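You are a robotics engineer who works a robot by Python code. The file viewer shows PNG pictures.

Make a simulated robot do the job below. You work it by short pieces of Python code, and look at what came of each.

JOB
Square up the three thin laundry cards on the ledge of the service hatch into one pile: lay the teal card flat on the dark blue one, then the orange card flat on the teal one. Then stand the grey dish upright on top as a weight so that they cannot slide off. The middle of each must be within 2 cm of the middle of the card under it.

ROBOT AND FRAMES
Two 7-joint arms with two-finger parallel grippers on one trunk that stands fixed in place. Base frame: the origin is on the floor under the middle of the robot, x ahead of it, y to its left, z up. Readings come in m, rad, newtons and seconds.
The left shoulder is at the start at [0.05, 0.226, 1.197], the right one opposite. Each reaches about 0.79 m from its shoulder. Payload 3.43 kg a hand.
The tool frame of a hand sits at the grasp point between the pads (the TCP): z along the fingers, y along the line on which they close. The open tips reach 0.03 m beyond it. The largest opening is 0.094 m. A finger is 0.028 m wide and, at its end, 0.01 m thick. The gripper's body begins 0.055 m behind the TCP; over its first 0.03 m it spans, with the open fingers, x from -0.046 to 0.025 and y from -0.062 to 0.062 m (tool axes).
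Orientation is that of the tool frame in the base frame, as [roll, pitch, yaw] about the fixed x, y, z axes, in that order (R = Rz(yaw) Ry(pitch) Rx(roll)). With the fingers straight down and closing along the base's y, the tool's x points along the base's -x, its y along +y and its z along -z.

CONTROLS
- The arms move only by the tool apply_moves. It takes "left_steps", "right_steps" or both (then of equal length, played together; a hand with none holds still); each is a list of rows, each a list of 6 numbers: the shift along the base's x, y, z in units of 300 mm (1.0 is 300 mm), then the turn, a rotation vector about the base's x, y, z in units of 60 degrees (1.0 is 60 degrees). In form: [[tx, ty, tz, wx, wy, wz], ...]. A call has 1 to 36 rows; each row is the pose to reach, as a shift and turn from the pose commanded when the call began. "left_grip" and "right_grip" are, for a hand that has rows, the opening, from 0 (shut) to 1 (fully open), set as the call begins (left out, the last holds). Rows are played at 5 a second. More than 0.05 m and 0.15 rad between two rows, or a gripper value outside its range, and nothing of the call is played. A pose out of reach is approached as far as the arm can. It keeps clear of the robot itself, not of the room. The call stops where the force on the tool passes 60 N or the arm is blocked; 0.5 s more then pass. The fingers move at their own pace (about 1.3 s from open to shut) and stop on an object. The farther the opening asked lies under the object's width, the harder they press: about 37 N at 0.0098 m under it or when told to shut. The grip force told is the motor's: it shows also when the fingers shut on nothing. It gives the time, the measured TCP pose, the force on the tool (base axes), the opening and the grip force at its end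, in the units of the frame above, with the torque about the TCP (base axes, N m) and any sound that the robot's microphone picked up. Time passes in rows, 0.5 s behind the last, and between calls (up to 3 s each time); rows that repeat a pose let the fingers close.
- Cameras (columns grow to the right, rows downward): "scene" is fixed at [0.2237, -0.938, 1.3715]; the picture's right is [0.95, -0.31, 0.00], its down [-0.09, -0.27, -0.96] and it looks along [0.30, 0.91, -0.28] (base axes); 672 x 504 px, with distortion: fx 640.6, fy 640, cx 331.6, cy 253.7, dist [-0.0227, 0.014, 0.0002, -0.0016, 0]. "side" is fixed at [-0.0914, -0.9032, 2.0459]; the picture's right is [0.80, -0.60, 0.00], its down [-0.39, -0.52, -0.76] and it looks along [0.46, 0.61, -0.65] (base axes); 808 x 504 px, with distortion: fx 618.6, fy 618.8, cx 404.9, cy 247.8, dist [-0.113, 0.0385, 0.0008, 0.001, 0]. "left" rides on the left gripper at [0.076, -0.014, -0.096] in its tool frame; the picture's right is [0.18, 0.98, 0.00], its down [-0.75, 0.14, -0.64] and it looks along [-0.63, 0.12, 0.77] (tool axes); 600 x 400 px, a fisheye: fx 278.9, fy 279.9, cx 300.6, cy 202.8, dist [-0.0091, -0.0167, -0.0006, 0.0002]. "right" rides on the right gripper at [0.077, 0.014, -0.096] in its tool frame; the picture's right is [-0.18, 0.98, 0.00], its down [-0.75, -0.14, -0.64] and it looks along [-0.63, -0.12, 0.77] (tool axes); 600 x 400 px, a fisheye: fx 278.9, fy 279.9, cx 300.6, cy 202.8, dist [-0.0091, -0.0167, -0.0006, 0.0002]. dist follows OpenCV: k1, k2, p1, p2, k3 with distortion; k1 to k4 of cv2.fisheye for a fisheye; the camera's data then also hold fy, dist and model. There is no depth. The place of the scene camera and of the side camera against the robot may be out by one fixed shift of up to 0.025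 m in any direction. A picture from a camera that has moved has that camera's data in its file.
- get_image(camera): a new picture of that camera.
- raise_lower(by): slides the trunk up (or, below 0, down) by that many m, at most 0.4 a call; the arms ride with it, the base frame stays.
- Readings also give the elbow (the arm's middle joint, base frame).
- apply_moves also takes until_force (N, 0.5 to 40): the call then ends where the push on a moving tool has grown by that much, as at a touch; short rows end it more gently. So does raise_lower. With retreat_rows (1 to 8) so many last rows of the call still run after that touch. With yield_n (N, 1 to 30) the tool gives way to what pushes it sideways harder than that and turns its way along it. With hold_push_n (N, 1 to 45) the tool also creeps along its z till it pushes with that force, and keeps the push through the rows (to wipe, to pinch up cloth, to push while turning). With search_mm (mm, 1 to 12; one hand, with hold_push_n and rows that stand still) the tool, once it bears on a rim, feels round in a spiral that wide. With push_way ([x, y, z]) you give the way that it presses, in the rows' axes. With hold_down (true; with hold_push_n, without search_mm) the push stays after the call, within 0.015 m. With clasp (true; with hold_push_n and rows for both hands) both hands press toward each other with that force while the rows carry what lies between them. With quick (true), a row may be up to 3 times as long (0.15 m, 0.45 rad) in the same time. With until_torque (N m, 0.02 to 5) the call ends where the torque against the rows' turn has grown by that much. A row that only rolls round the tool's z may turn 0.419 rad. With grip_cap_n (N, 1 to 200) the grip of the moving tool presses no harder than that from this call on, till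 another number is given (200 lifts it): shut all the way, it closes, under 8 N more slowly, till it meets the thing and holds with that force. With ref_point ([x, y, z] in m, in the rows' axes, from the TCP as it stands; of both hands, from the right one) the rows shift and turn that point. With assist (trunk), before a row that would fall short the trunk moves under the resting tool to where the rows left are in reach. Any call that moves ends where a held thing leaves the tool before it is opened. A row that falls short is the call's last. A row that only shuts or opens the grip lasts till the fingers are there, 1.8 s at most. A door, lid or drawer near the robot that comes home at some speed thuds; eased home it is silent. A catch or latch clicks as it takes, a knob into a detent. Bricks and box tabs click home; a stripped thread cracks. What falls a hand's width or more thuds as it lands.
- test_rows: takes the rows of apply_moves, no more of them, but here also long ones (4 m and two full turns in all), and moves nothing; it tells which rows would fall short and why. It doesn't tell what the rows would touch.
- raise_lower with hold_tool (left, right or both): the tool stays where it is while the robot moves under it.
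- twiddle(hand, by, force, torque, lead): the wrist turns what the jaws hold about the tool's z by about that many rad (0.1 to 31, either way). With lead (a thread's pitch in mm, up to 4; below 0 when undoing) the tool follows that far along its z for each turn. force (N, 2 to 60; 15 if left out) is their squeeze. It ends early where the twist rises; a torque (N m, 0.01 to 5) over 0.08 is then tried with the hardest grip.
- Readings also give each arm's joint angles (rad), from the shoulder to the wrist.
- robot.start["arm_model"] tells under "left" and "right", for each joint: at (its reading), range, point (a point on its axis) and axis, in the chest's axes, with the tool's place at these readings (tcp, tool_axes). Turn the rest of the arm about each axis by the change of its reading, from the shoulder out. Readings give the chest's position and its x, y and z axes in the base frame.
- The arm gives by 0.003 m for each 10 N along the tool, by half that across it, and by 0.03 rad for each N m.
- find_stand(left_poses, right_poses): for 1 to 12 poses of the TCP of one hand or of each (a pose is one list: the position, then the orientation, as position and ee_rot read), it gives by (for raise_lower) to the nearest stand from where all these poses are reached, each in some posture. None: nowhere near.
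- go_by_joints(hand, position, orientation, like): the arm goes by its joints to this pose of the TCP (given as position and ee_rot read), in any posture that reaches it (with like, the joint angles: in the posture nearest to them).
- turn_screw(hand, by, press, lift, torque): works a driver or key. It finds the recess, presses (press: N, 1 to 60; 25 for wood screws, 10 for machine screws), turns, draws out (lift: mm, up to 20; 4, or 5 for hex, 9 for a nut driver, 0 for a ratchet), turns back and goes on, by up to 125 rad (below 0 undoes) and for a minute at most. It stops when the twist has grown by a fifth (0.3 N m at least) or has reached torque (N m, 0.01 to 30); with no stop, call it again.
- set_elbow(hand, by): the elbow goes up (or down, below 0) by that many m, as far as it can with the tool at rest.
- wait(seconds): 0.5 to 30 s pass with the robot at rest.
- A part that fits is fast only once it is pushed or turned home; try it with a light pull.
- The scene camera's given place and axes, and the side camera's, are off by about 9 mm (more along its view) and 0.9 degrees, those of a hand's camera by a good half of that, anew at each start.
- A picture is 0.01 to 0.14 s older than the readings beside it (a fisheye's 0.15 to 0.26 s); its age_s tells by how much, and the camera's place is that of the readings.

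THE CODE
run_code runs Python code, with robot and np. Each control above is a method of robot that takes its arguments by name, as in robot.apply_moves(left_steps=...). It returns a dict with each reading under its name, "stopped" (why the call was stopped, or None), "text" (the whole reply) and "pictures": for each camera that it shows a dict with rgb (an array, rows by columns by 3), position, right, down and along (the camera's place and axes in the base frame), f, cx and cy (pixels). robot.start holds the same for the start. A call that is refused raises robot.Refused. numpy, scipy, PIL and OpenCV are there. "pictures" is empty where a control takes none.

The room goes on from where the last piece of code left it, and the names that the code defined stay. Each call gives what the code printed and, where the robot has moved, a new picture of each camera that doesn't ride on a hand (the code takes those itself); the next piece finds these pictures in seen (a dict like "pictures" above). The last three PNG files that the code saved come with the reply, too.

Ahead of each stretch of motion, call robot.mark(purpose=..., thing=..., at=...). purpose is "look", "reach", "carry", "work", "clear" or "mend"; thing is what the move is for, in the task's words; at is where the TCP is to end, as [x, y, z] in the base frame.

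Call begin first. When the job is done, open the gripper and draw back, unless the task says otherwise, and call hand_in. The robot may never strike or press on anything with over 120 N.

Request:
begin()

```text
The code runs in /workdir/runs/start0.
time: 0.0
left_position: [0.3771, 0.1618, 1.2918]
left_ee_rot: [-3.14, 0.001, -3.141]
left_contact_force: [0.6, -0.6, -0.6]
left_moment: [0.02, 0.01, 0.01]
left_gripper_width: 0.0938
left_grip_force: 0.1
left_joint angles: [2.187, 0.651, -1.435, 1.637, -0.998, 2.011, -1.988]
left_elbow: [0.2544, 0.3965, 1.3455]
right_position: [0.2737, -0.0763, 1.3577]
right_ee_rot: [3.139, 0.0, 3.139]
right_contact_force: [0.2, 0.2, -0.3]
right_moment: [0.02, -0.01, 0.04]
right_gripper_width: 0.0941
right_grip_force: 0.0
right_joint angles: [2.454, 0.442, -1.412, 1.618, -0.675, 1.972, -1.696]
right_elbow: [0.2266, -0.336, 1.4182]
trunk travel left (down, up): [-0.225, 0.042]
chest position: [-0.0007, 0.0002, 1.1967]
chest axes: [[1.0, -0.0004, 0.0], [0.0004, 1.0, 0.0], [0.0, 0.0, 1.0]]
at 0 s; pictures: scene, side
```

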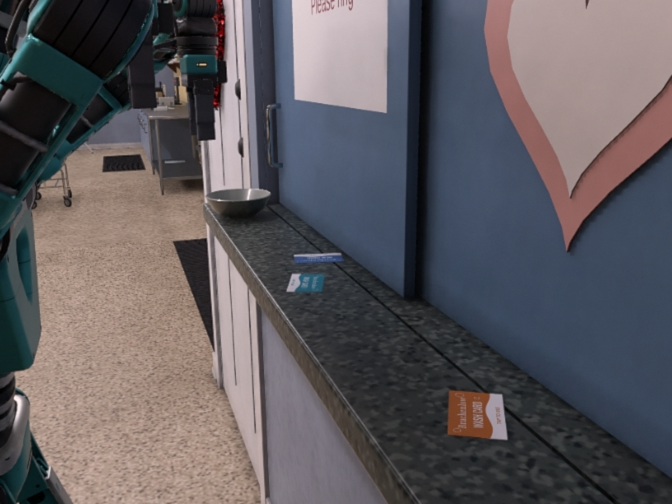

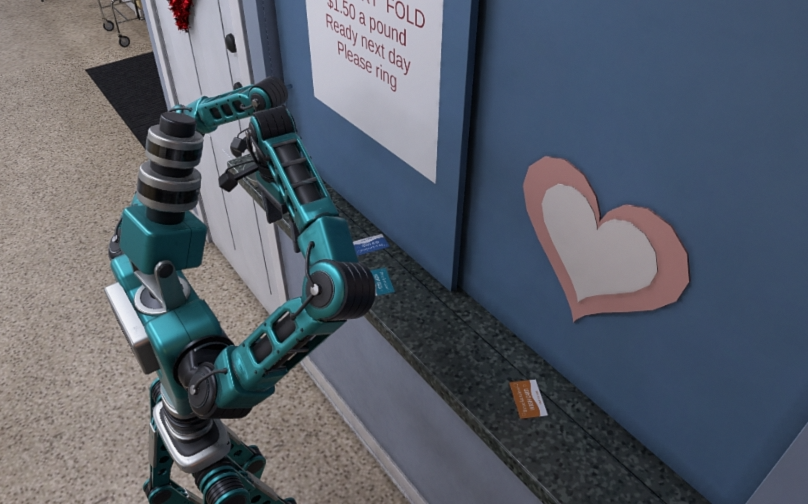

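```python
import numpy as np, cv2, json
from PIL import Image
print(robot.start.keys())
print(robot.start['arm_model'])
P={}
for c in ['scene','side','left','right']:
    r=robot.get_image(camera=c)
    P[c]=r['pictures'][c]
    print(c,{k:v for k,v in P[c].items() if k!='rgb'})
    Image.fromarray(P[c]['rgb']).save(f'{c}0.png')
im=Image.fromarray(P['scene']['rgb']); im.resize((1344,1008),Image.LANCZOS).save('scene0x.png')
Image.fromarray(P['left']['rgb']).resize((1200,800),Image.LANCZOS).save('left0x.png')
Image.fromarray(P['right']['rgb']).resize((1200,800),Image.LANCZOS).save('right0x.png')
```

```text
dict_keys(['stopped', 'text', 'time', 'left_position', 'left_ee_rot', 'left_contact_force', 'left_moment', 'left_gripper_width', 'left_grip_force', 'left_joint angles', 'left_elbow', 'right_position', 'right_ee_rot', 'right_contact_force', 'right_moment', 'right_gripper_width', 'right_grip_force', 'right_joint angles', 'right_elbow', 'trunk travel left (down, up)', 'chest position', 'chest axes', 'pictures', 'arm_model'])
{'left': {'at': [2.1876, 0.65014, -1.43466, 1.63694, -0.9985, 2.00992, -1.98741], 'range': [[-1.15192, 2.96706], [-0.40143, 2.56563], [-2.56563, 2.56563], [0.03491, 2.51327], [-2.86234, 2.86234], [-2.00713, 2.00713], [-3.00197, 3.00197]], 'point': [[0.05, 0.1612, 0.0], [0.05, 0.2256, 0.0], [0.1092, 0.2808, 0.042], [0.2555, 0.3938, 0.149], [0.3035, 0.327, 0.1989], [0.3768, 0.1617, 0.2841], [0.3769, 0.1616, 0.2291]], 'axis': [[0.0, -1.0, 0.0], [-0.5784, 0.0, 0.8158], [-0.6493, -0.6054, -0.4604], [0.6401, -0.108, -0.7607], [-0.3669, 0.8269, -0.4261], [0.9141, 0.4054, -0.0003], [-0.0001, 0.0011, 1.0]], 'slides': [False, False, False, False, False, False, False], 'tcp': [0.3769, 0.1615, 0.0941], 'tool_axes': [[-1.0, -0.0008, -0.0001], [-0.0008, 1.0, -0.0011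], [0.0001, -0.0011, -1.0]]}, 'right': {'at': [2.45393, 0.4407, -1.41127, 1.61827, -0.67492, 1.9724, -1.69698], 'range': [[-1.15192, 2.96706], [-0.40143, 2.56563], [-2.56563, 2.56563], [0.03491, 2.51327], [-2.86234, 2.86234], [-2.00713, 2.00713], [-3.00197, 3.00197]], 'point': [[0.05, -0.1612, 0.0], [0.05, -0.2256, 0.0], [0.1023, -0.2645, 0.0637], [0.2273, -0.3374, 0.2208], [0.2499, -0.2592, 0.2722], [0.2734, -0.0769, 0.3507], [0.2734, -0.0768, 0.2957]], 'axis': [[0.0, -1.0, 0.0], [0.7727, 0.0, -0.6348], [0.5741, -0.4266, 0.6989], [-0.8059, -0.1437, 0.5743], [0.1172, 0.9122, 0.3927], [-0.9918, 0.1276, -0.0004], [0.0006, 0.0019, -1.0]], 'slides': [False, False, False, False, False, False, False], 'tcp': [0.2735, -0.0765, 0.1607], 'tool_axes': [[-1.0, 0.0017, -0.0006], [0.0017, 1.0, 0.0019], [0.0006, 0.0019, -1.0]]}}
scene {'position': array([ 0.2237, -0.938 ,  1.3715]), 'right': array([ 0.9506, -0.3106,  0.    ]), 'down': array([-0.0875, -0.268 , -0.9594]), 'along': array([ 0.298 ,  0.912 , -0.2819]), 'f': 640.6, 'cx': 331.6, 'cy': 253.7, 'fy': 640.0, 'dist': array([-0.0227,  0.014 ,  0.0002, -0.0016,  0.    ]), 'model': 'radial', 'age_s': 0.062}
side {'position': array([-0.0914, -0.9032,  2.0459]), 'right': array([ 0.7978, -0.6029,  0.    ]), 'down': array([-0.3898, -0.5158, -0.7629]), 'along': array([ 0.4599,  0.6086, -0.6465]), 'f': 618.6, 'cx': 404.9, 'cy': 247.8, 'fy': 618.8, 'dist': array([-0.113 ,  0.0385,  0.0008,  0.001 ,  0.    ]), 'model': 'radial', 'age_s': 0.073}
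left {'position': array([0.2996, 0.1488, 1.3886]), 'right': array([-0.1852,  0.9827, -0.0014]), 'down': array([0.7538, 0.1429, 0.6414]), 'along': array([ 0.6306,  0.1177, -0.7672]), 'f': 278.9, 'cx': 300.6, 'cy': 202.8, 'fy': 279.9, 'dist': array([-0.0091, -0.0167, -0.0006,  0.0002]), 'model': 'fisheye', 'age_s': 0.179}
right {'position': array([ 0.196 , -0.063 ,  1.4543]), 'right': array([0.1862, 0.9825, 0.0026]), 'down': array([ 0.7529, -0.1444,  0.6422]), 'along': array([ 0.6312, -0.1176, -0.7665]), 'f': 278.9, 'cx': 300.6, 'cy': 202.8, 'fy': 279.9, 'dist': array([-0.0091, -0.0167, -0.0006,  0.0002]), 'model': 'fisheye', 'age_s': 0.198}
at 0 s; pictures: scene0x.png, left0x.png, right0x.png
```

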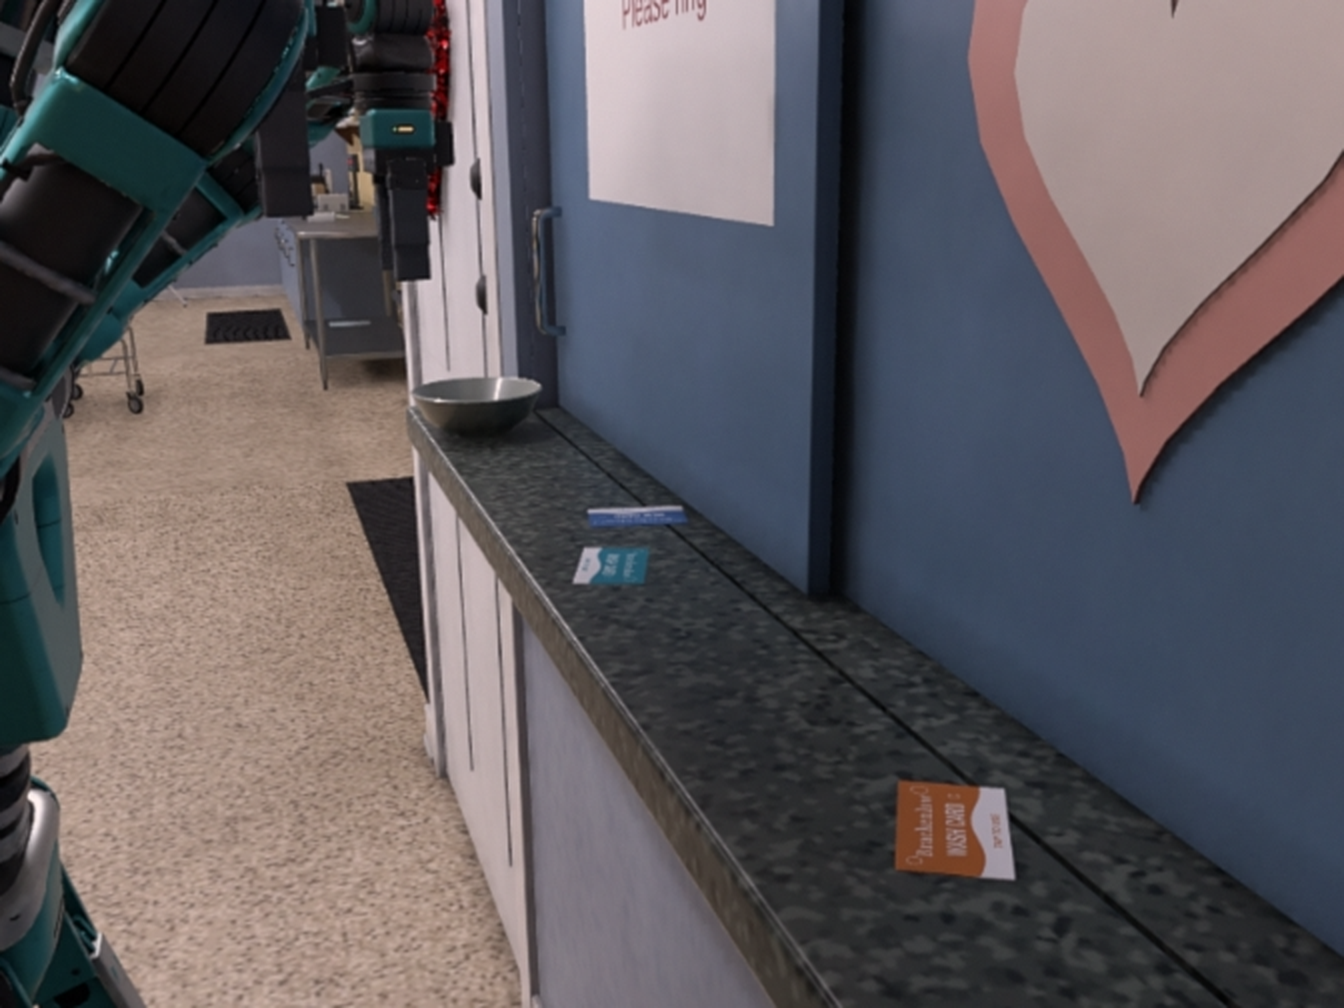

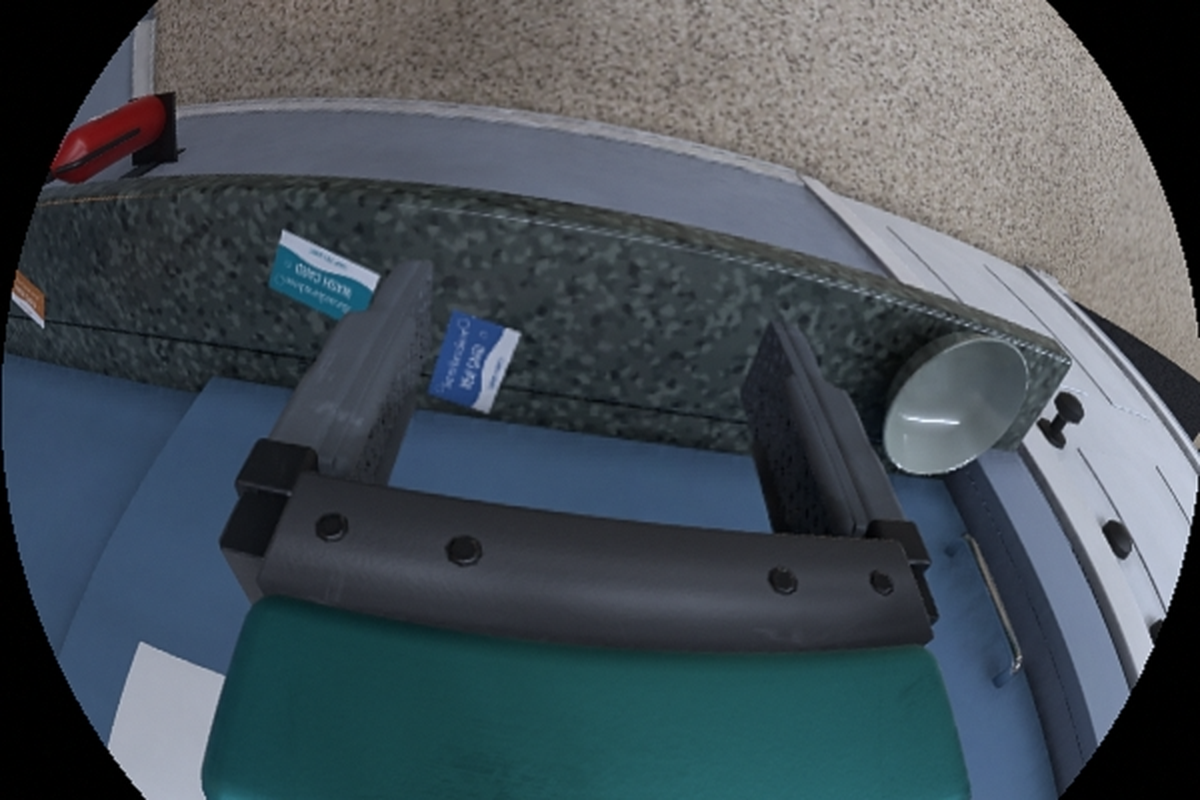

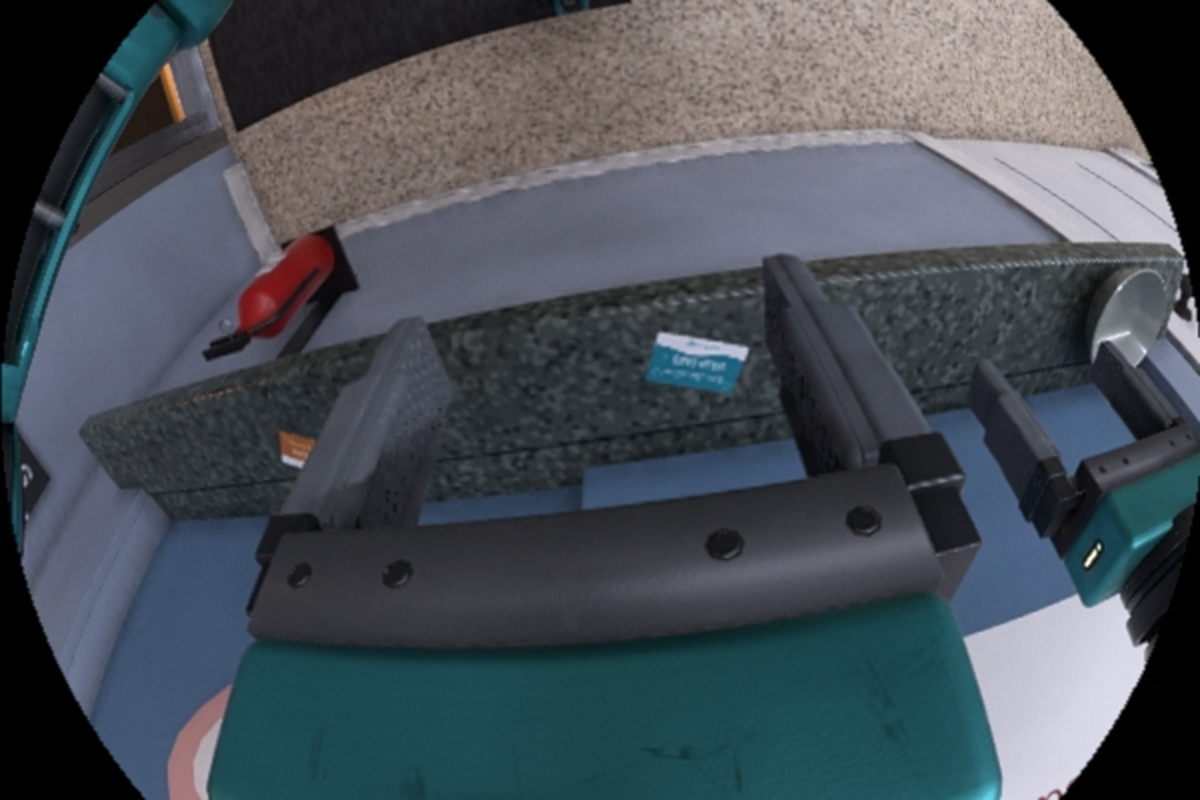

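```python
from scipy.spatial.transform import Rotation as Rot
from scipy.optimize import least_squares
def Kof(c): return np.array([[c['f'],0,c['cx']],[0,c['fy'],c['cy']],[0,0,1.]])
def Rc(c):
    M=np.array([c['right'],c['down'],c['along']]).T
    u,s,vt=np.linalg.svd(M); return u@vt
def ray(c,px):
    p=np.array(px,float).reshape(-1,1,2)
    if c['model']=='fisheye':
        out=[]
        k=c['dist']
        for q in p[:,0]:
            x=(q[0]-c['cx'])/c['f'];y=(q[1]-c['cy'])/c['fy'];td=np.hypot(x,y);t=td
            for i in range(20):
                t=td/(1+k[0]*t**2+k[1]*t**4+k[2]*t**6+k[3]*t**8)
            out.append([np.sin(t)*x/td,np.sin(t)*y/td,np.cos(t)])
        d=np.array(out)
    else:
        u=cv2.undistortPoints(p,Kof(c),np.array(c['dist'],float))[:,0]
        d=np.c_[u,np.ones(len(u))]
    d=d@Rc(c).T
    d/=np.linalg.norm(d,axis=1)[:,None]
    return d if np.ndim(px)>1 else d[0]
def proj(c,X):
    X1=np.array(X,float).reshape(-1,3)
    q=(X1-c['position'])@Rc(c)
    k=c['dist']
    if c['model']=='fisheye':
        r=np.hypot(q[:,0],q[:,1]);t=np.arctan2(r,q[:,2]);td=t*(1+k[0]*t**2+k[1]*t**4+k[2]*t**6+k[3]*t**8)
        o=np.c_[c['cx']+c['f']*td*q[:,0]/r,c['cy']+c['fy']*td*q[:,1]/r]
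    else:
        o=cv2.projectPoints(q,np.zeros(3),np.zeros(3),Kof(c),np.array(k,float))[0][:,0]
    return o if np.ndim(X)>1 else o[0]
def onz(c,px,z):
    d=ray(c,px)
    t=(z-c['position'][2])/d[...,2]
    return c['position']+d*np.array(t)[...,None]
def tri(obs):
    A=np.zeros((3,3));b=np.zeros(3)
    for c,px in obs:
        d=ray(c,px);M=np.eye(3)-np.outer(d,d);A+=M;b+=M@c['position']
    X=np.linalg.solve(A,b)
    return X,[np.round(proj(c,X)-px,1) for c,px in obs]
def zoom(c,x0,y0,x1,y1,name,s=None,pts=None,gamma=1.0):
    rgb=c['rgb']
    if s is None: s=int(min(1200/(x1-x0),900/(y1-y0)))
    im=cv2.resize(rgb[y0:y1,x0:x1],None,fx=s,fy=s,interpolation=cv2.INTER_CUBIC)
    if gamma!=1: im=(255*(im/255.)**gamma).astype(np.uint8)
    im=np.ascontiguousarray(im)
    st=10 if s>=6 else 20 if s>=3 else 50
    for x in range((x0+st-1)//st*st,x1,st):
        X=int((x-x0+0.5)*s);cv2.line(im,(X,0),(X,8),(255,255,0),1);cv2.putText(im,str(x),(X-12,22),0,0.4,(255,255,0),1)
    for y in range((y0+st-1)//st*st,y1,st):
        Y=int((y-y0+0.5)*s);cv2.line(im,(0,Y),(8,Y),(255,255,0),1);cv2.putText(im,str(y),(10,Y+4),0,0.4,(255,255,0),1)
    if pts is not None:
        for p in pts:
            cv2.circle(im,(int((p[0]-x0+0.5)*s),int((p[1]-y0+0.5)*s)),3,(255,0,0),1)
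    Image.fromarray(im).save(name); return s
print(zoom(P['scene'],270,240,360,305,'z1.png',s=12))
print(zoom(P['left'],125,100,275,215,'z2.png',s=8))
print(zoom(P['right'],310,150,400,215,'z3.png',s=12))
```

```text
12
8
12
at 0 s; pictures: z1.png, z2.png, z3.png
```

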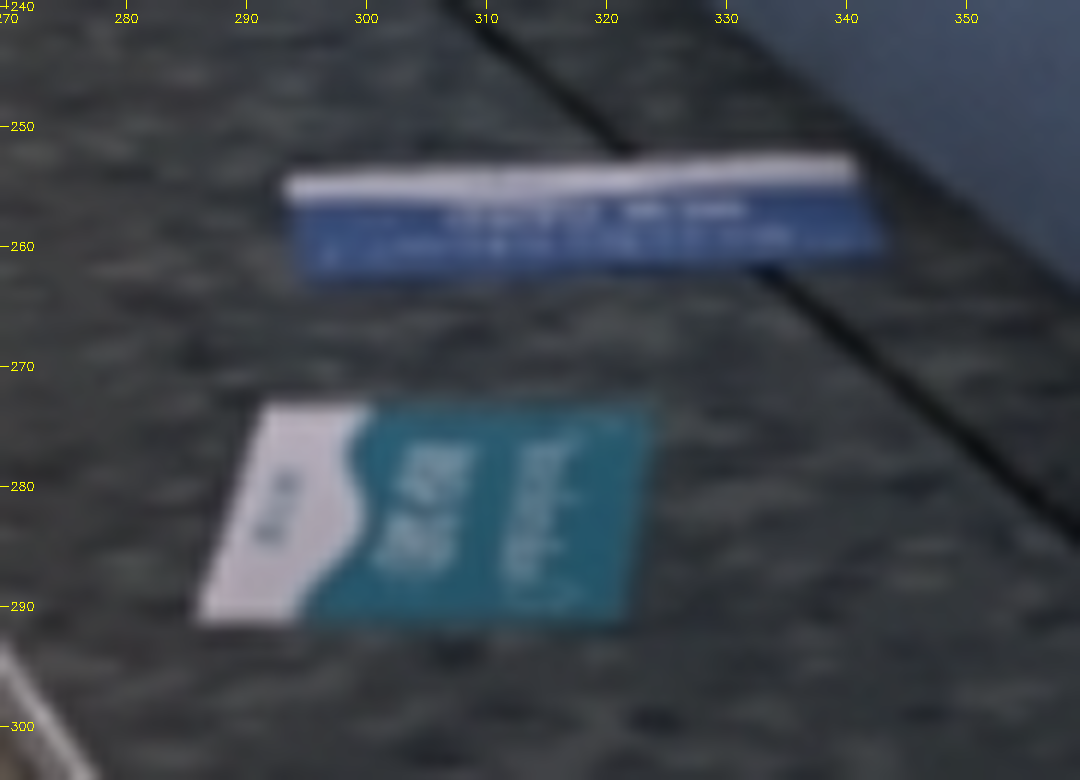

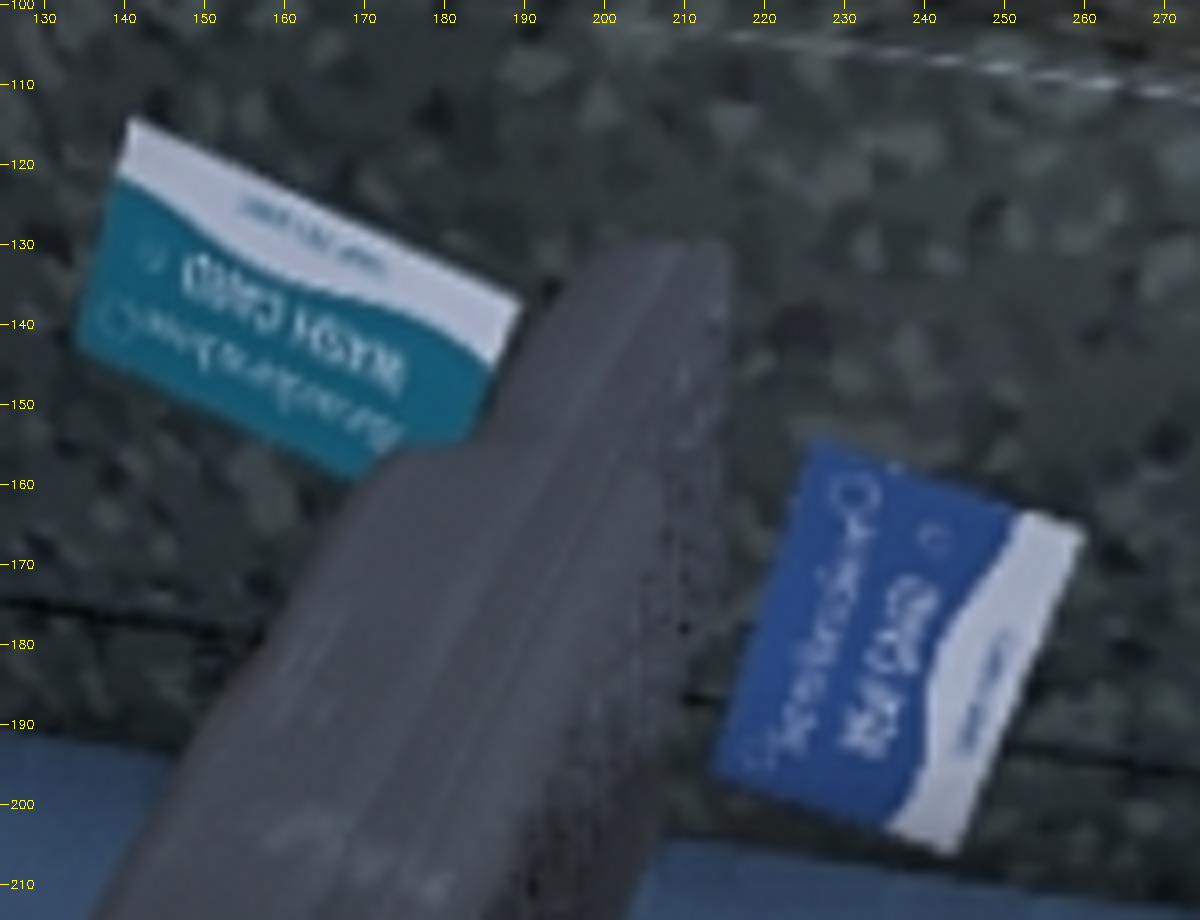

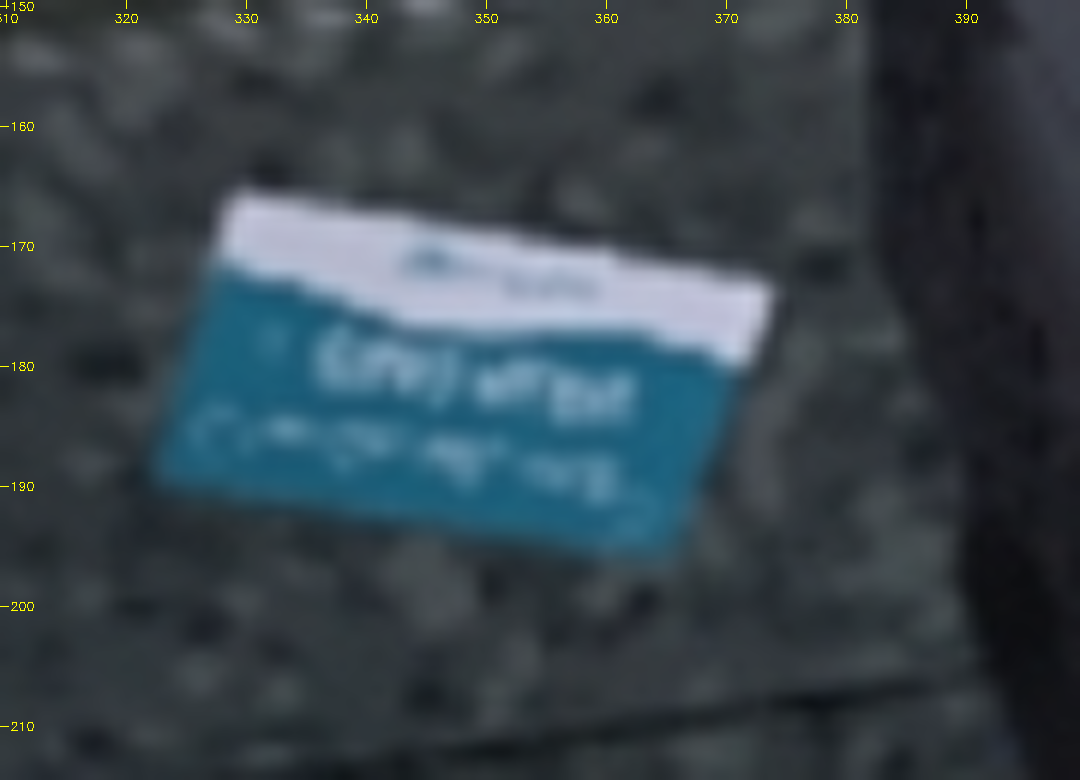

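```python
print(zoom(P['scene'],430,375,530,450,'z1.png',s=11))
print(zoom(P['scene'],195,175,295,240,'z2.png',s=12,gamma=0.7))
print(zoom(P['left'],425,145,555,255,'z3.png',s=8,gamma=0.7))
```

```text
11
12
8
at 0 s; pictures: z1.png, z2.png, z3.png
```

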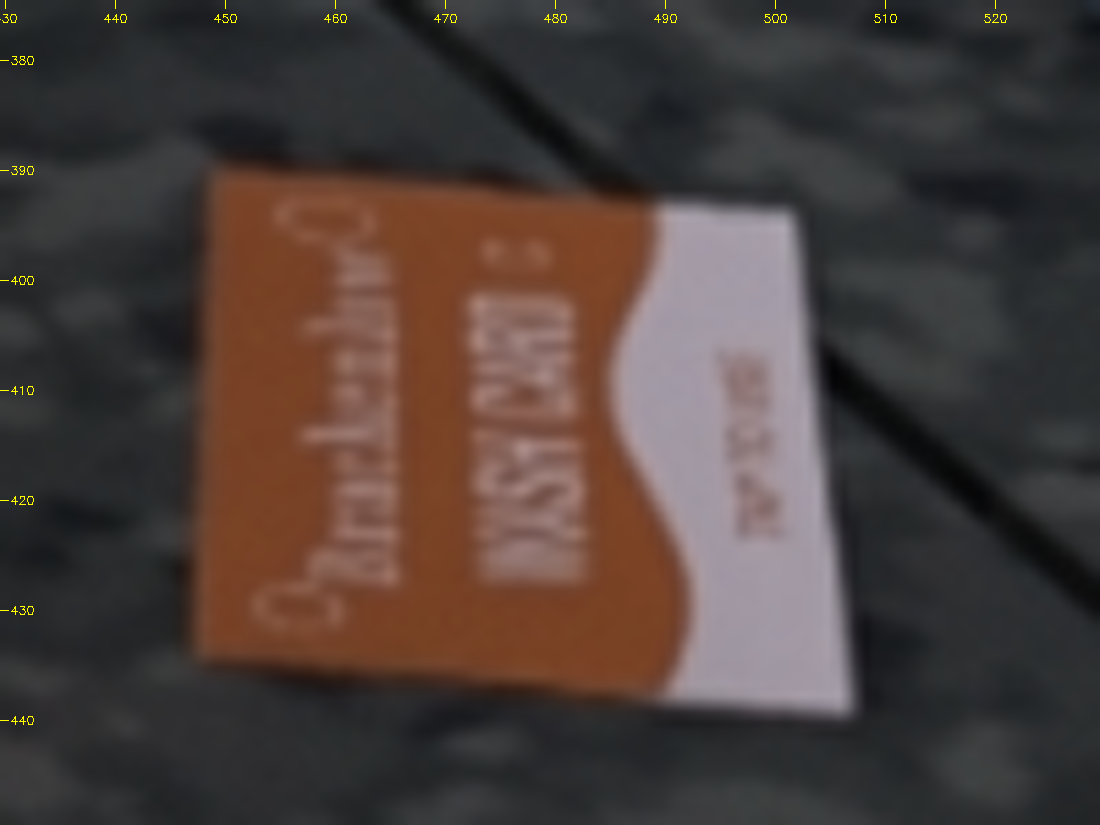

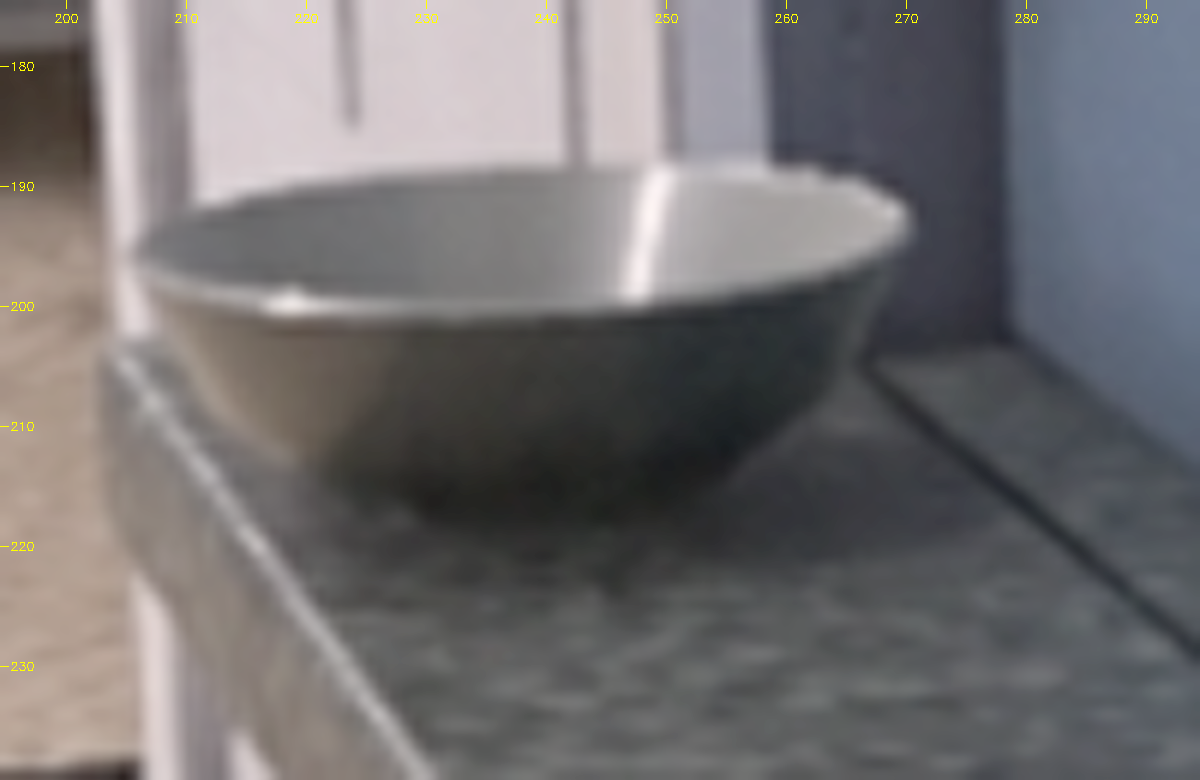

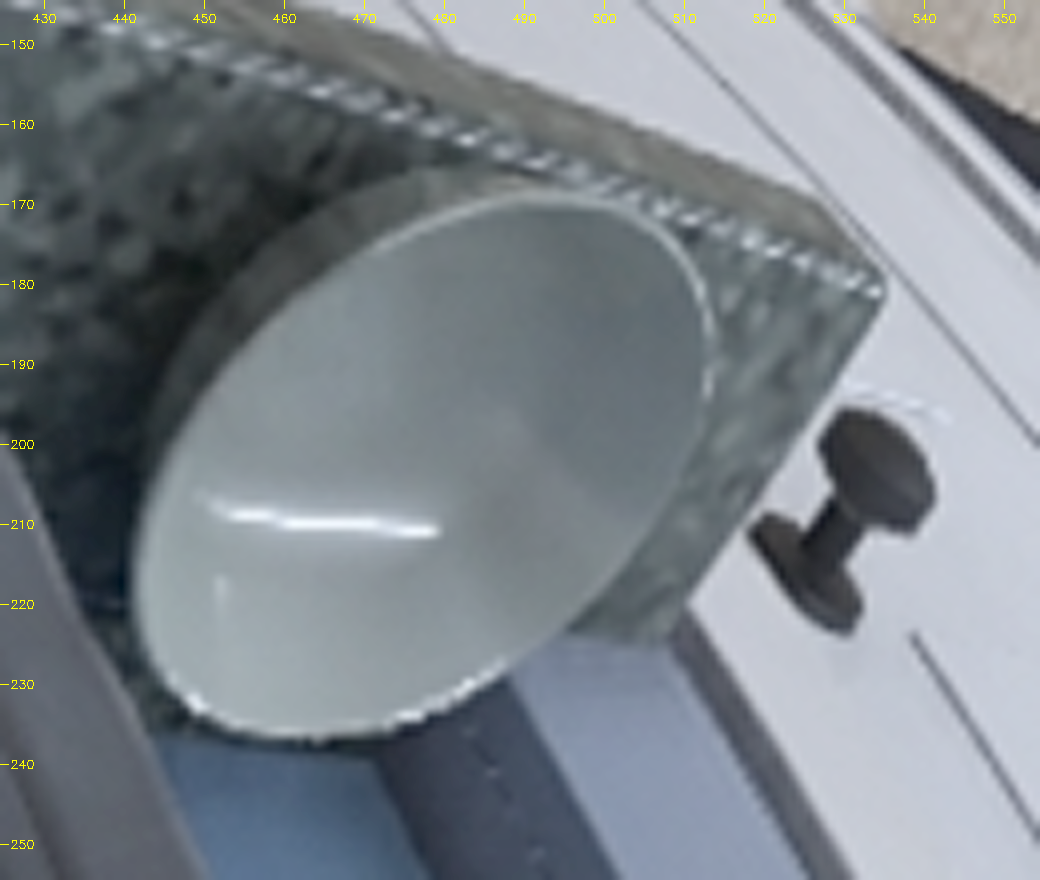

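```python
print(zoom(P['side'],335,220,435,310,'z1.png',s=10))
print(zoom(P['side'],480,360,580,440,'z2.png',s=11))
print(zoom(P['scene'],220,240,470,504,'z3.png',s=4,gamma=0.6))
```

```text
10
11
4
at 0 s; pictures: z1.png, z2.png, z3.png
```

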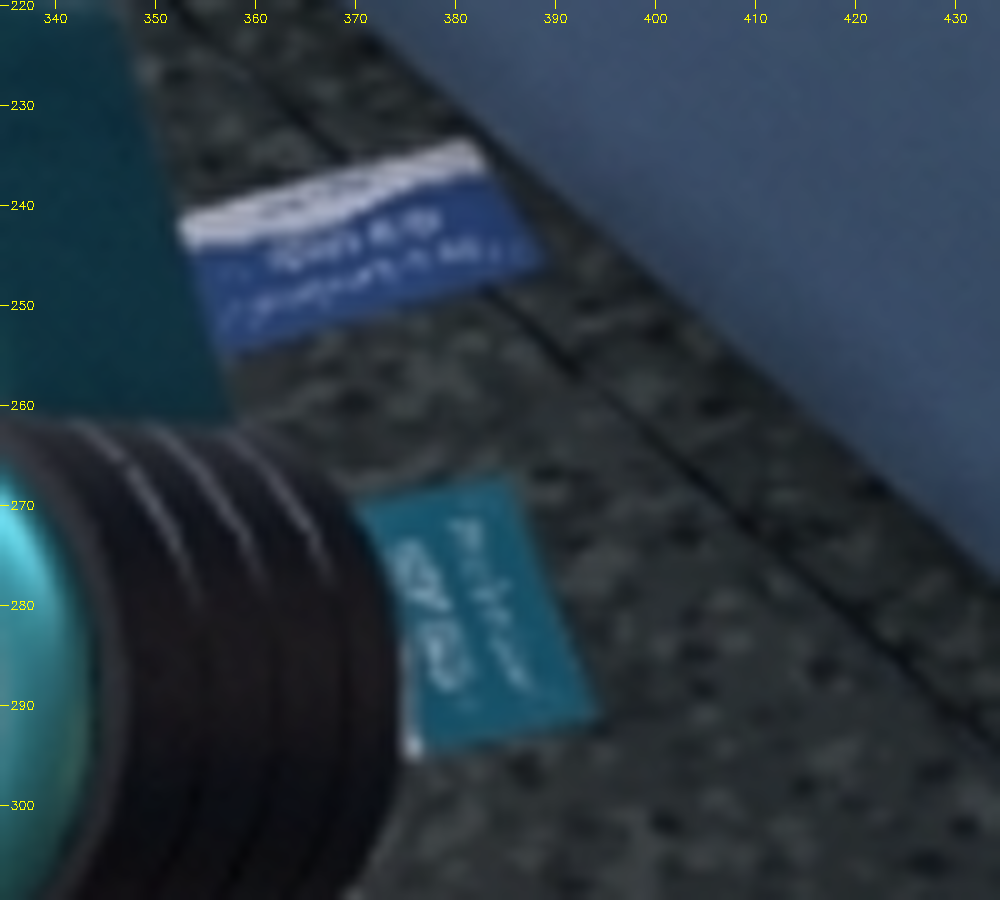

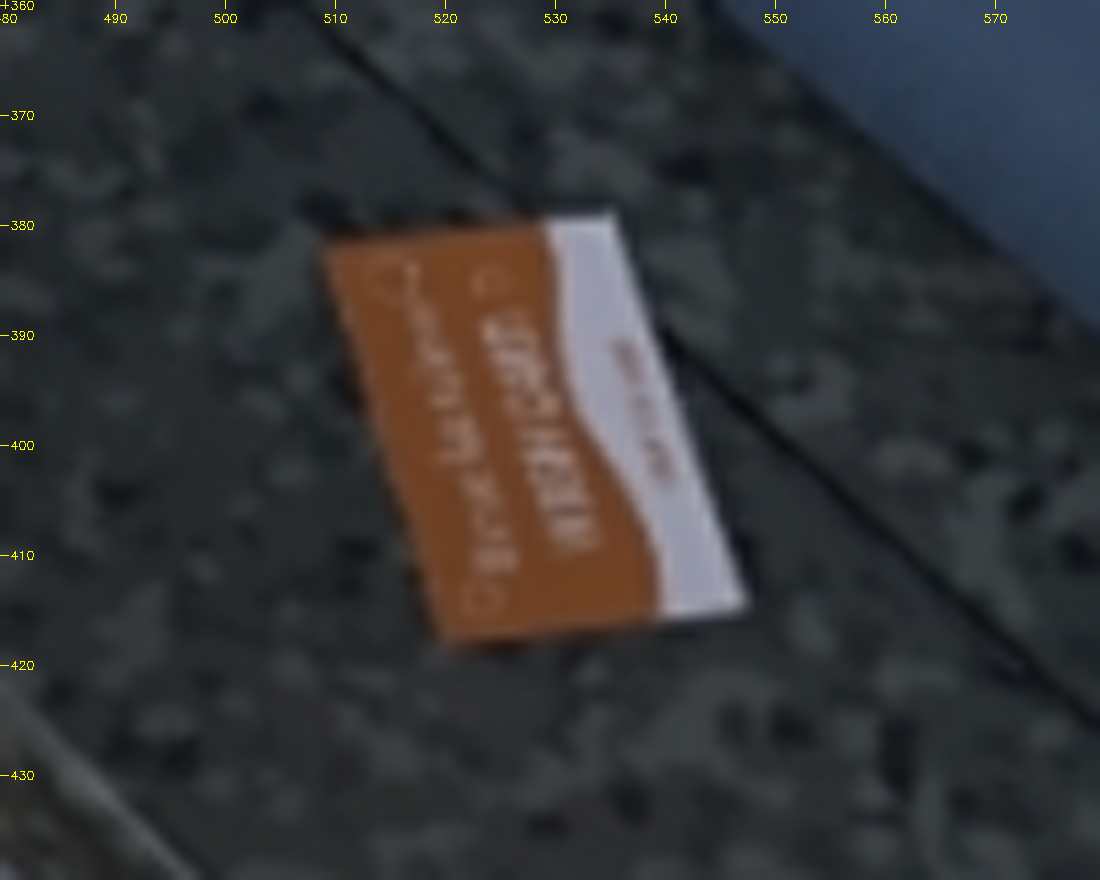

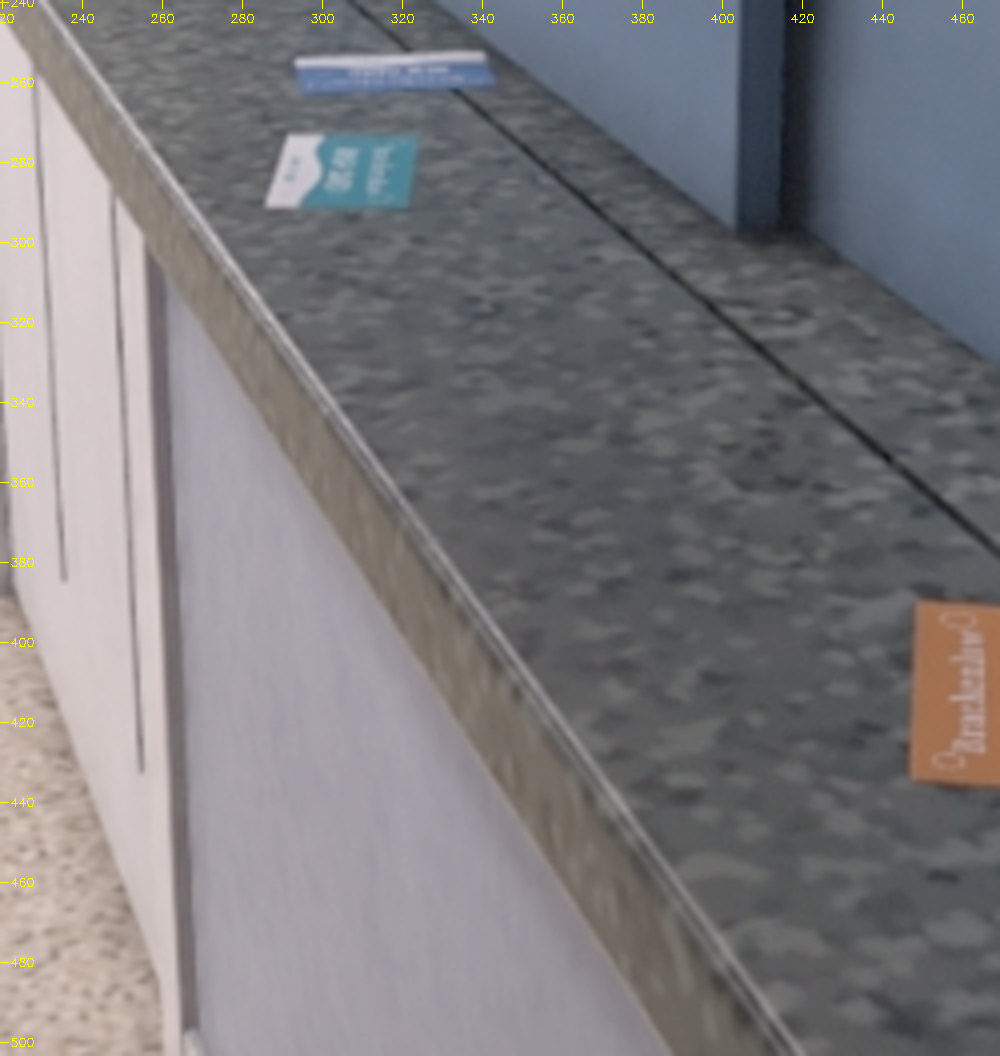

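```python
obs={
'T1':{'scene':(285.75,291.6),'left':(140.75,113.9),'right':(328.7,165.0)},
'T2':{'scene':(291.5,273.0),'left':(190,137.4),'right':(374.25,173.2)},
'T3':{'scene':(324.4,272.9),'right':(365.75,196.6),'side':(385.5,266.9)},
'T4':{'scene':(321.3,291.75),'left':(133.5,142.6),'right':(321.8,189.7),'side':(394.7,291.3)},
'B1':{'scene':(294.75,263.6),'left':(226.4,153.9),'side':(357,255.1)},
'B2':{'scene':(292.9,254.2),'left':(260.25,165.75),'side':(352,241.3)},
'B3':{'scene':(340.4,252.2),'left':(243.9,206.5),'side':(381.5,233.2)},
'B4':{'scene':(343.7,261.2),'left':(213.5,196.25),'side':(389.3,246.1)},
'O1':{'scene':(448.6,389.8),'side':(508.8,381.8)},
'O2':{'scene':(501.8,393.5),'side':(535.1,378.8)},
'O3':{'scene':(507.3,439.6),'side':(547.7,414.6)},
'O4':{'scene':(447,434.4),'side':(519.9,418.3)}}
for k,o in obs.items():
    X,e=tri([(P[c],np.array(p)) for c,p in o.items()]);print(k,X.round(4),e)
print(zoom(P['right'],125,200,175,245,'z1.png',s=16))
print(zoom(P['left'],0,120,50,175,'z2.png',s=16))
print(zoom(P['right'],500,105,600,200,'z3.png',s=9,gamma=0.7))
```

```text
T1 [ 0.4506 -0.057   1.0496] [array([ 7.3, -2.7]), array([-2. , -5.2]), array([ 2.5, -2.8])]
T2 [0.48   0.022  1.0517] [array([ 6.6, -2.6]), array([-2.4, -5.4]), array([ 2.9, -2.8])]
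T3 [ 0.5261 -0.0022  1.0565] [array([ 5.2, -3.7]), array([-0.2, -2.4]), array([-1.9,  1.7])]
T4 [ 0.501  -0.076   1.0508] [array([ 7.5, -3.1]), array([-2.3, -3.8]), array([ 2.5, -2.2]), array([-1.2,  0.7])]
B1 [0.5005 0.0812 1.0503] [array([ 5.8, -3.6]), array([ 0.9, -4.7]), array([-1.6,  1.3])]
B2 [0.5132 0.1306 1.0526] [array([ 7.1, -3.7]), array([ 0.2, -3.4]), array([-3.3,  2.1])]
B3 [0.5937 0.1123 1.0533] [array([ 5.3, -3.2]), array([ 0.3, -2.8]), array([-2.4,  1.4])]
B4 [0.5823 0.0617 1.0516] [array([ 5.4, -3.1]), array([ 0.3, -3.3]), array([-2.2,  1. ])]
O1 [ 0.5203 -0.4255  1.0607] [array([ 4.9, -2.2]), array([-2.3,  1.5])]
O2 [ 0.5653 -0.4526  1.0627] [array([ 5.5, -2.2]), array([-2.6,  1.4])]
O3 [ 0.5228 -0.5271  1.0642] [array([ 5.7, -2.3]), array([-2.4,  1.4])]
O4 [ 0.4776 -0.5006  1.0623] [array([ 4.4, -2.1]), array([-1.9,  1.3])]
16
16
9
at 0 s; pictures: z1.png, z2.png, z3.png
```

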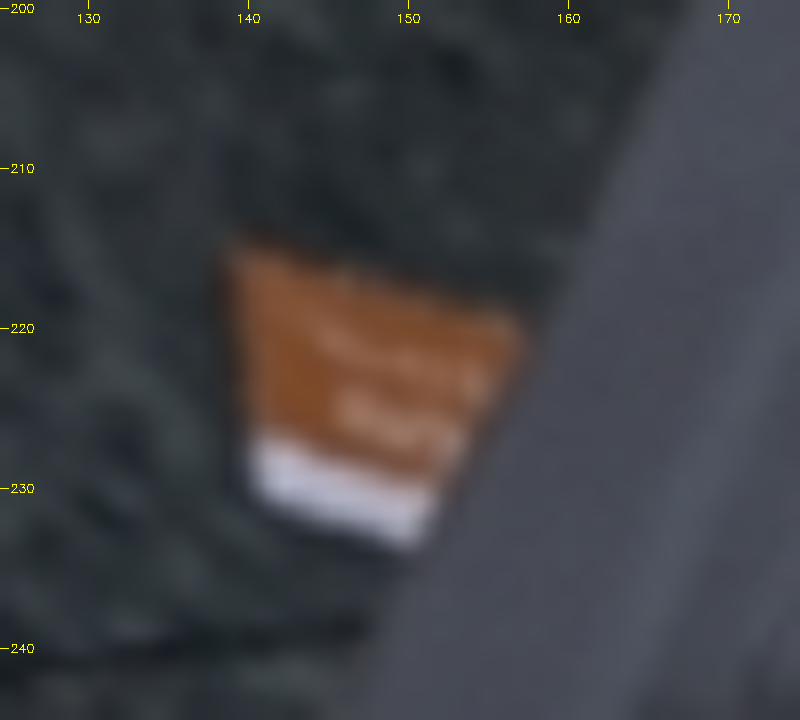

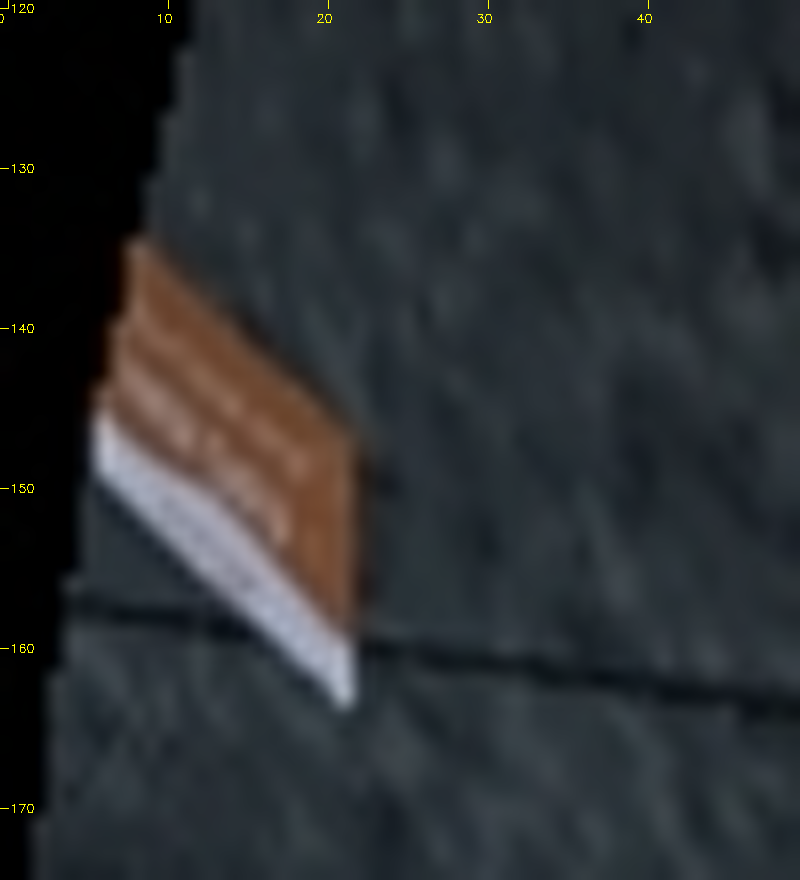

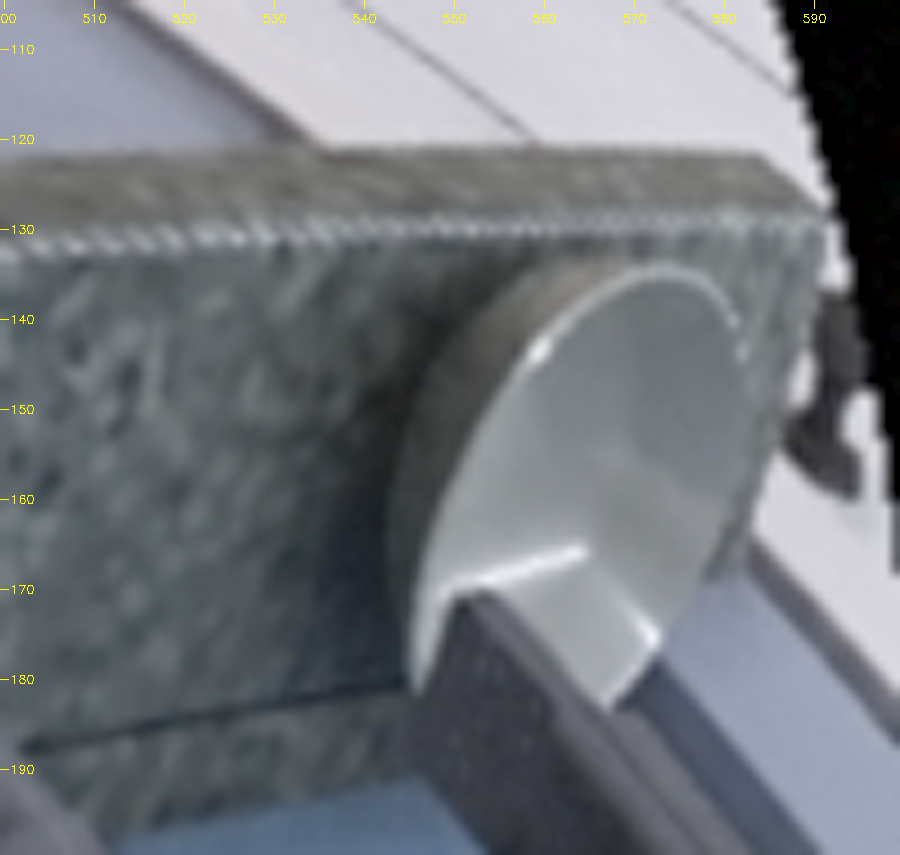

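```python
obs['O4']['right']=(138.1,214.3);obs['O3']['right']=(140.2,230.6)
obs['O1']['left']=(22.1,147.0);obs['O2']['left']=(21.7,164.3)
def adj(c,p):
    # p: shift (camera axes) and rotation (camera axes)
    R=Rc(c);R2=R@Rot.from_rotvec(p[3:]).as_matrix()
    d=dict(c);d['position']=c['position']+R@p[:3];d['right'],d['down'],d['along']=R2.T;return d
CL,CW=0.0856,0.054
def corners(x,y,a,z,L=CL,W=CW):
    u=np.array([np.cos(a),np.sin(a),0]);v=np.array([-np.sin(a),np.cos(a),0]);c=np.array([x,y,z])
    return np.array([c-u*L/2+v*W/2,c+u*L/2+v*W/2,c+u*L/2-v*W/2,c-u*L/2-v*W/2])
idx={'T1':0,'T2':1,'T3':2,'T4':3,'B2':0,'B3':1,'B4':2,'B1':3,'O4':0,'O1':1,'O2':2,'O3':3}
cams=['scene','side','left','right']
extra={'corner':{'scene':(204.2,203.8),'left':(534.5,181),'right':(591,129.3)},
       'door':{'scene':(403.8,297.5),'left':(106,188),'right':(291.5,233)}}
def unpack(v):
    C={c:adj(P[c],v[6*i:6*i+6]) for i,c in enumerate(cams)}
    z=v[24];cd={k:corners(*v[25+3*i:28+3*i],z,v[34],v[35]) for i,k in enumerate('TBO')}
    return C,z,cd
def res(v):
    C,z,cd=unpack(v);r=[]
    for k,o in obs.items():
        for c,p in o.items(): r+=list((proj(C[c],cd[k[0]][idx[k]])-p)/0.5)
    for j,(k,o) in enumerate(extra.items()):
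        X=np.r_[v[36+2*j:38+2*j],z-0.002]
        for c,p in o.items(): r+=list((proj(C[c],X)-p)/1.5)
    for i,c in enumerate(cams):
        s=(0.015,0.012) if i<2 else (0.003,0.006)
        r+=list(v[6*i:6*i+3]/s[0])+list(v[6*i+3:6*i+6]/s[1])
    r+=[(v[34]-CL)/0.002,(v[35]-CW)/0.002]
    return np.array(r)
v0=np.r_[np.zeros(24),1.05,0.49,-0.03,1.2,0.55,0.1,-0.2,0.52,-0.47,1.05,CL,CW,0.43,0.65,0.6,-0.1]
s=least_squares(res,v0,x_scale=0.01);V=s.x
print(s.cost);print(V[:24].reshape(4,6).round(4));print(V[24:].round(4))
cov=np.linalg.inv(s.jac.T@s.jac);print(np.sqrt(np.diag(cov))[24:].round(4))
print(s.fun.round(1))
C,Z,cd=unpack(V)
def topmap(c,z,x0,x1,y0,y1,res_=0.001,gamma=0.7,grid=0.05):
    # image: up = +x, left = +y
    xs=np.arange(x1,x0,-res_);ys=np.arange(y1,y0,-res_)
    Y,X=np.meshgrid(ys,xs);pp=proj(c,np.c_[X.ravel(),Y.ravel(),np.full(X.size,z)]).astype(np.float32)
    im=cv2.remap(c['rgb'],pp[:,0].reshape(X.shape),pp[:,1].reshape(X.shape),cv2.INTER_CUBIC)
    im=(255*(im/255.)**gamma).astype(np.uint8)
    for x in np.arange(np.ceil(x0/grid)*grid,x1,grid):
        r=int(round((x1-x)/res_));cv2.line(im,(0,r),(10,r),(255,255,0),1);cv2.putText(im,f'{x:.2f}',(12,r+4),0,0.4,(255,255,0),1)
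    for y in np.arange(np.ceil(y0/grid)*grid,y1,grid):
        r=int(round((y1-y)/res_));cv2.line(im,(r,0),(r,10),(255,255,0),1);cv2.putText(im,f'{y:.2f}',(r-15,22),0,0.35,(255,255,0),1)
    return im
ims=[topmap(C[c],Z,0.38,0.68,-0.65,0.7) for c in cams]
Image.fromarray(np.vstack(ims)).save('top.png')
```

```text
27.144970939223757
[[ 0.0193  0.0067 -0.0127  0.0015  0.0047  0.0194]
 [ 0.004  -0.0012  0.01   -0.0058  0.0019 -0.0072]
 [-0.0017 -0.001  -0.001   0.0014  0.0017  0.0003]
 [ 0.0025 -0.0001 -0.0003  0.0016 -0.0026  0.0005]]
[ 1.0409  0.5019 -0.0298  1.2014  0.5608  0.0931 -0.2321  0.5446 -0.4733
  1.0551  0.0863  0.0543  0.4375  0.6633  0.6141 -0.1593]
[0.0042 0.0034 0.0025 0.0066 0.0038 0.0028 0.0076 0.004  0.0047 0.0062
 0.0008 0.0005 0.0046 0.0095 0.0045 0.0037]
[-0.  -0.7  0.2 -0.1  0.5  0.6  0.2  1.3 -0.3 -0.4  0.4  0.1 -0.   1.3
 -0.9 -0.8  0.2 -0.2 -0.  -1.1  0.2 -0.1  0.5 -0.2  0.5 -0.  -0.7 -1.3
 -0.5 -0.   1.1 -0.3  0.7  0.2  0.6  0.5 -3.9  1.  -0.2  0.2  0.   0.1
  0.9  0.1 -0.2 -0.8 -0.6  0.1  1.6 -0.3  0.  -0.1 -0.  -0.2 -0.3  0.5
 -0.2  0.2 -0.2  0.   0.3 -0.2  0.2 -0.1 -0.4  0.4 -0.5 -0.5 -0.   0.
  0.2 -0.4 -0.   0.7  0.1  0.1  0.4 -0.3 -0.4  0.4  0.7  2.3  1.6 -0.7
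  0.2 -0.4  1.3  0.4 -0.8  0.1  0.4  1.6  0.3 -0.1  0.7 -0.5  0.2 -0.6
 -0.6 -0.3 -0.3  0.2  0.3  0.   0.8 -0.  -0.1  0.3 -0.4  0.1  0.4  0.1]
at 0 s; pictures: top.png
```

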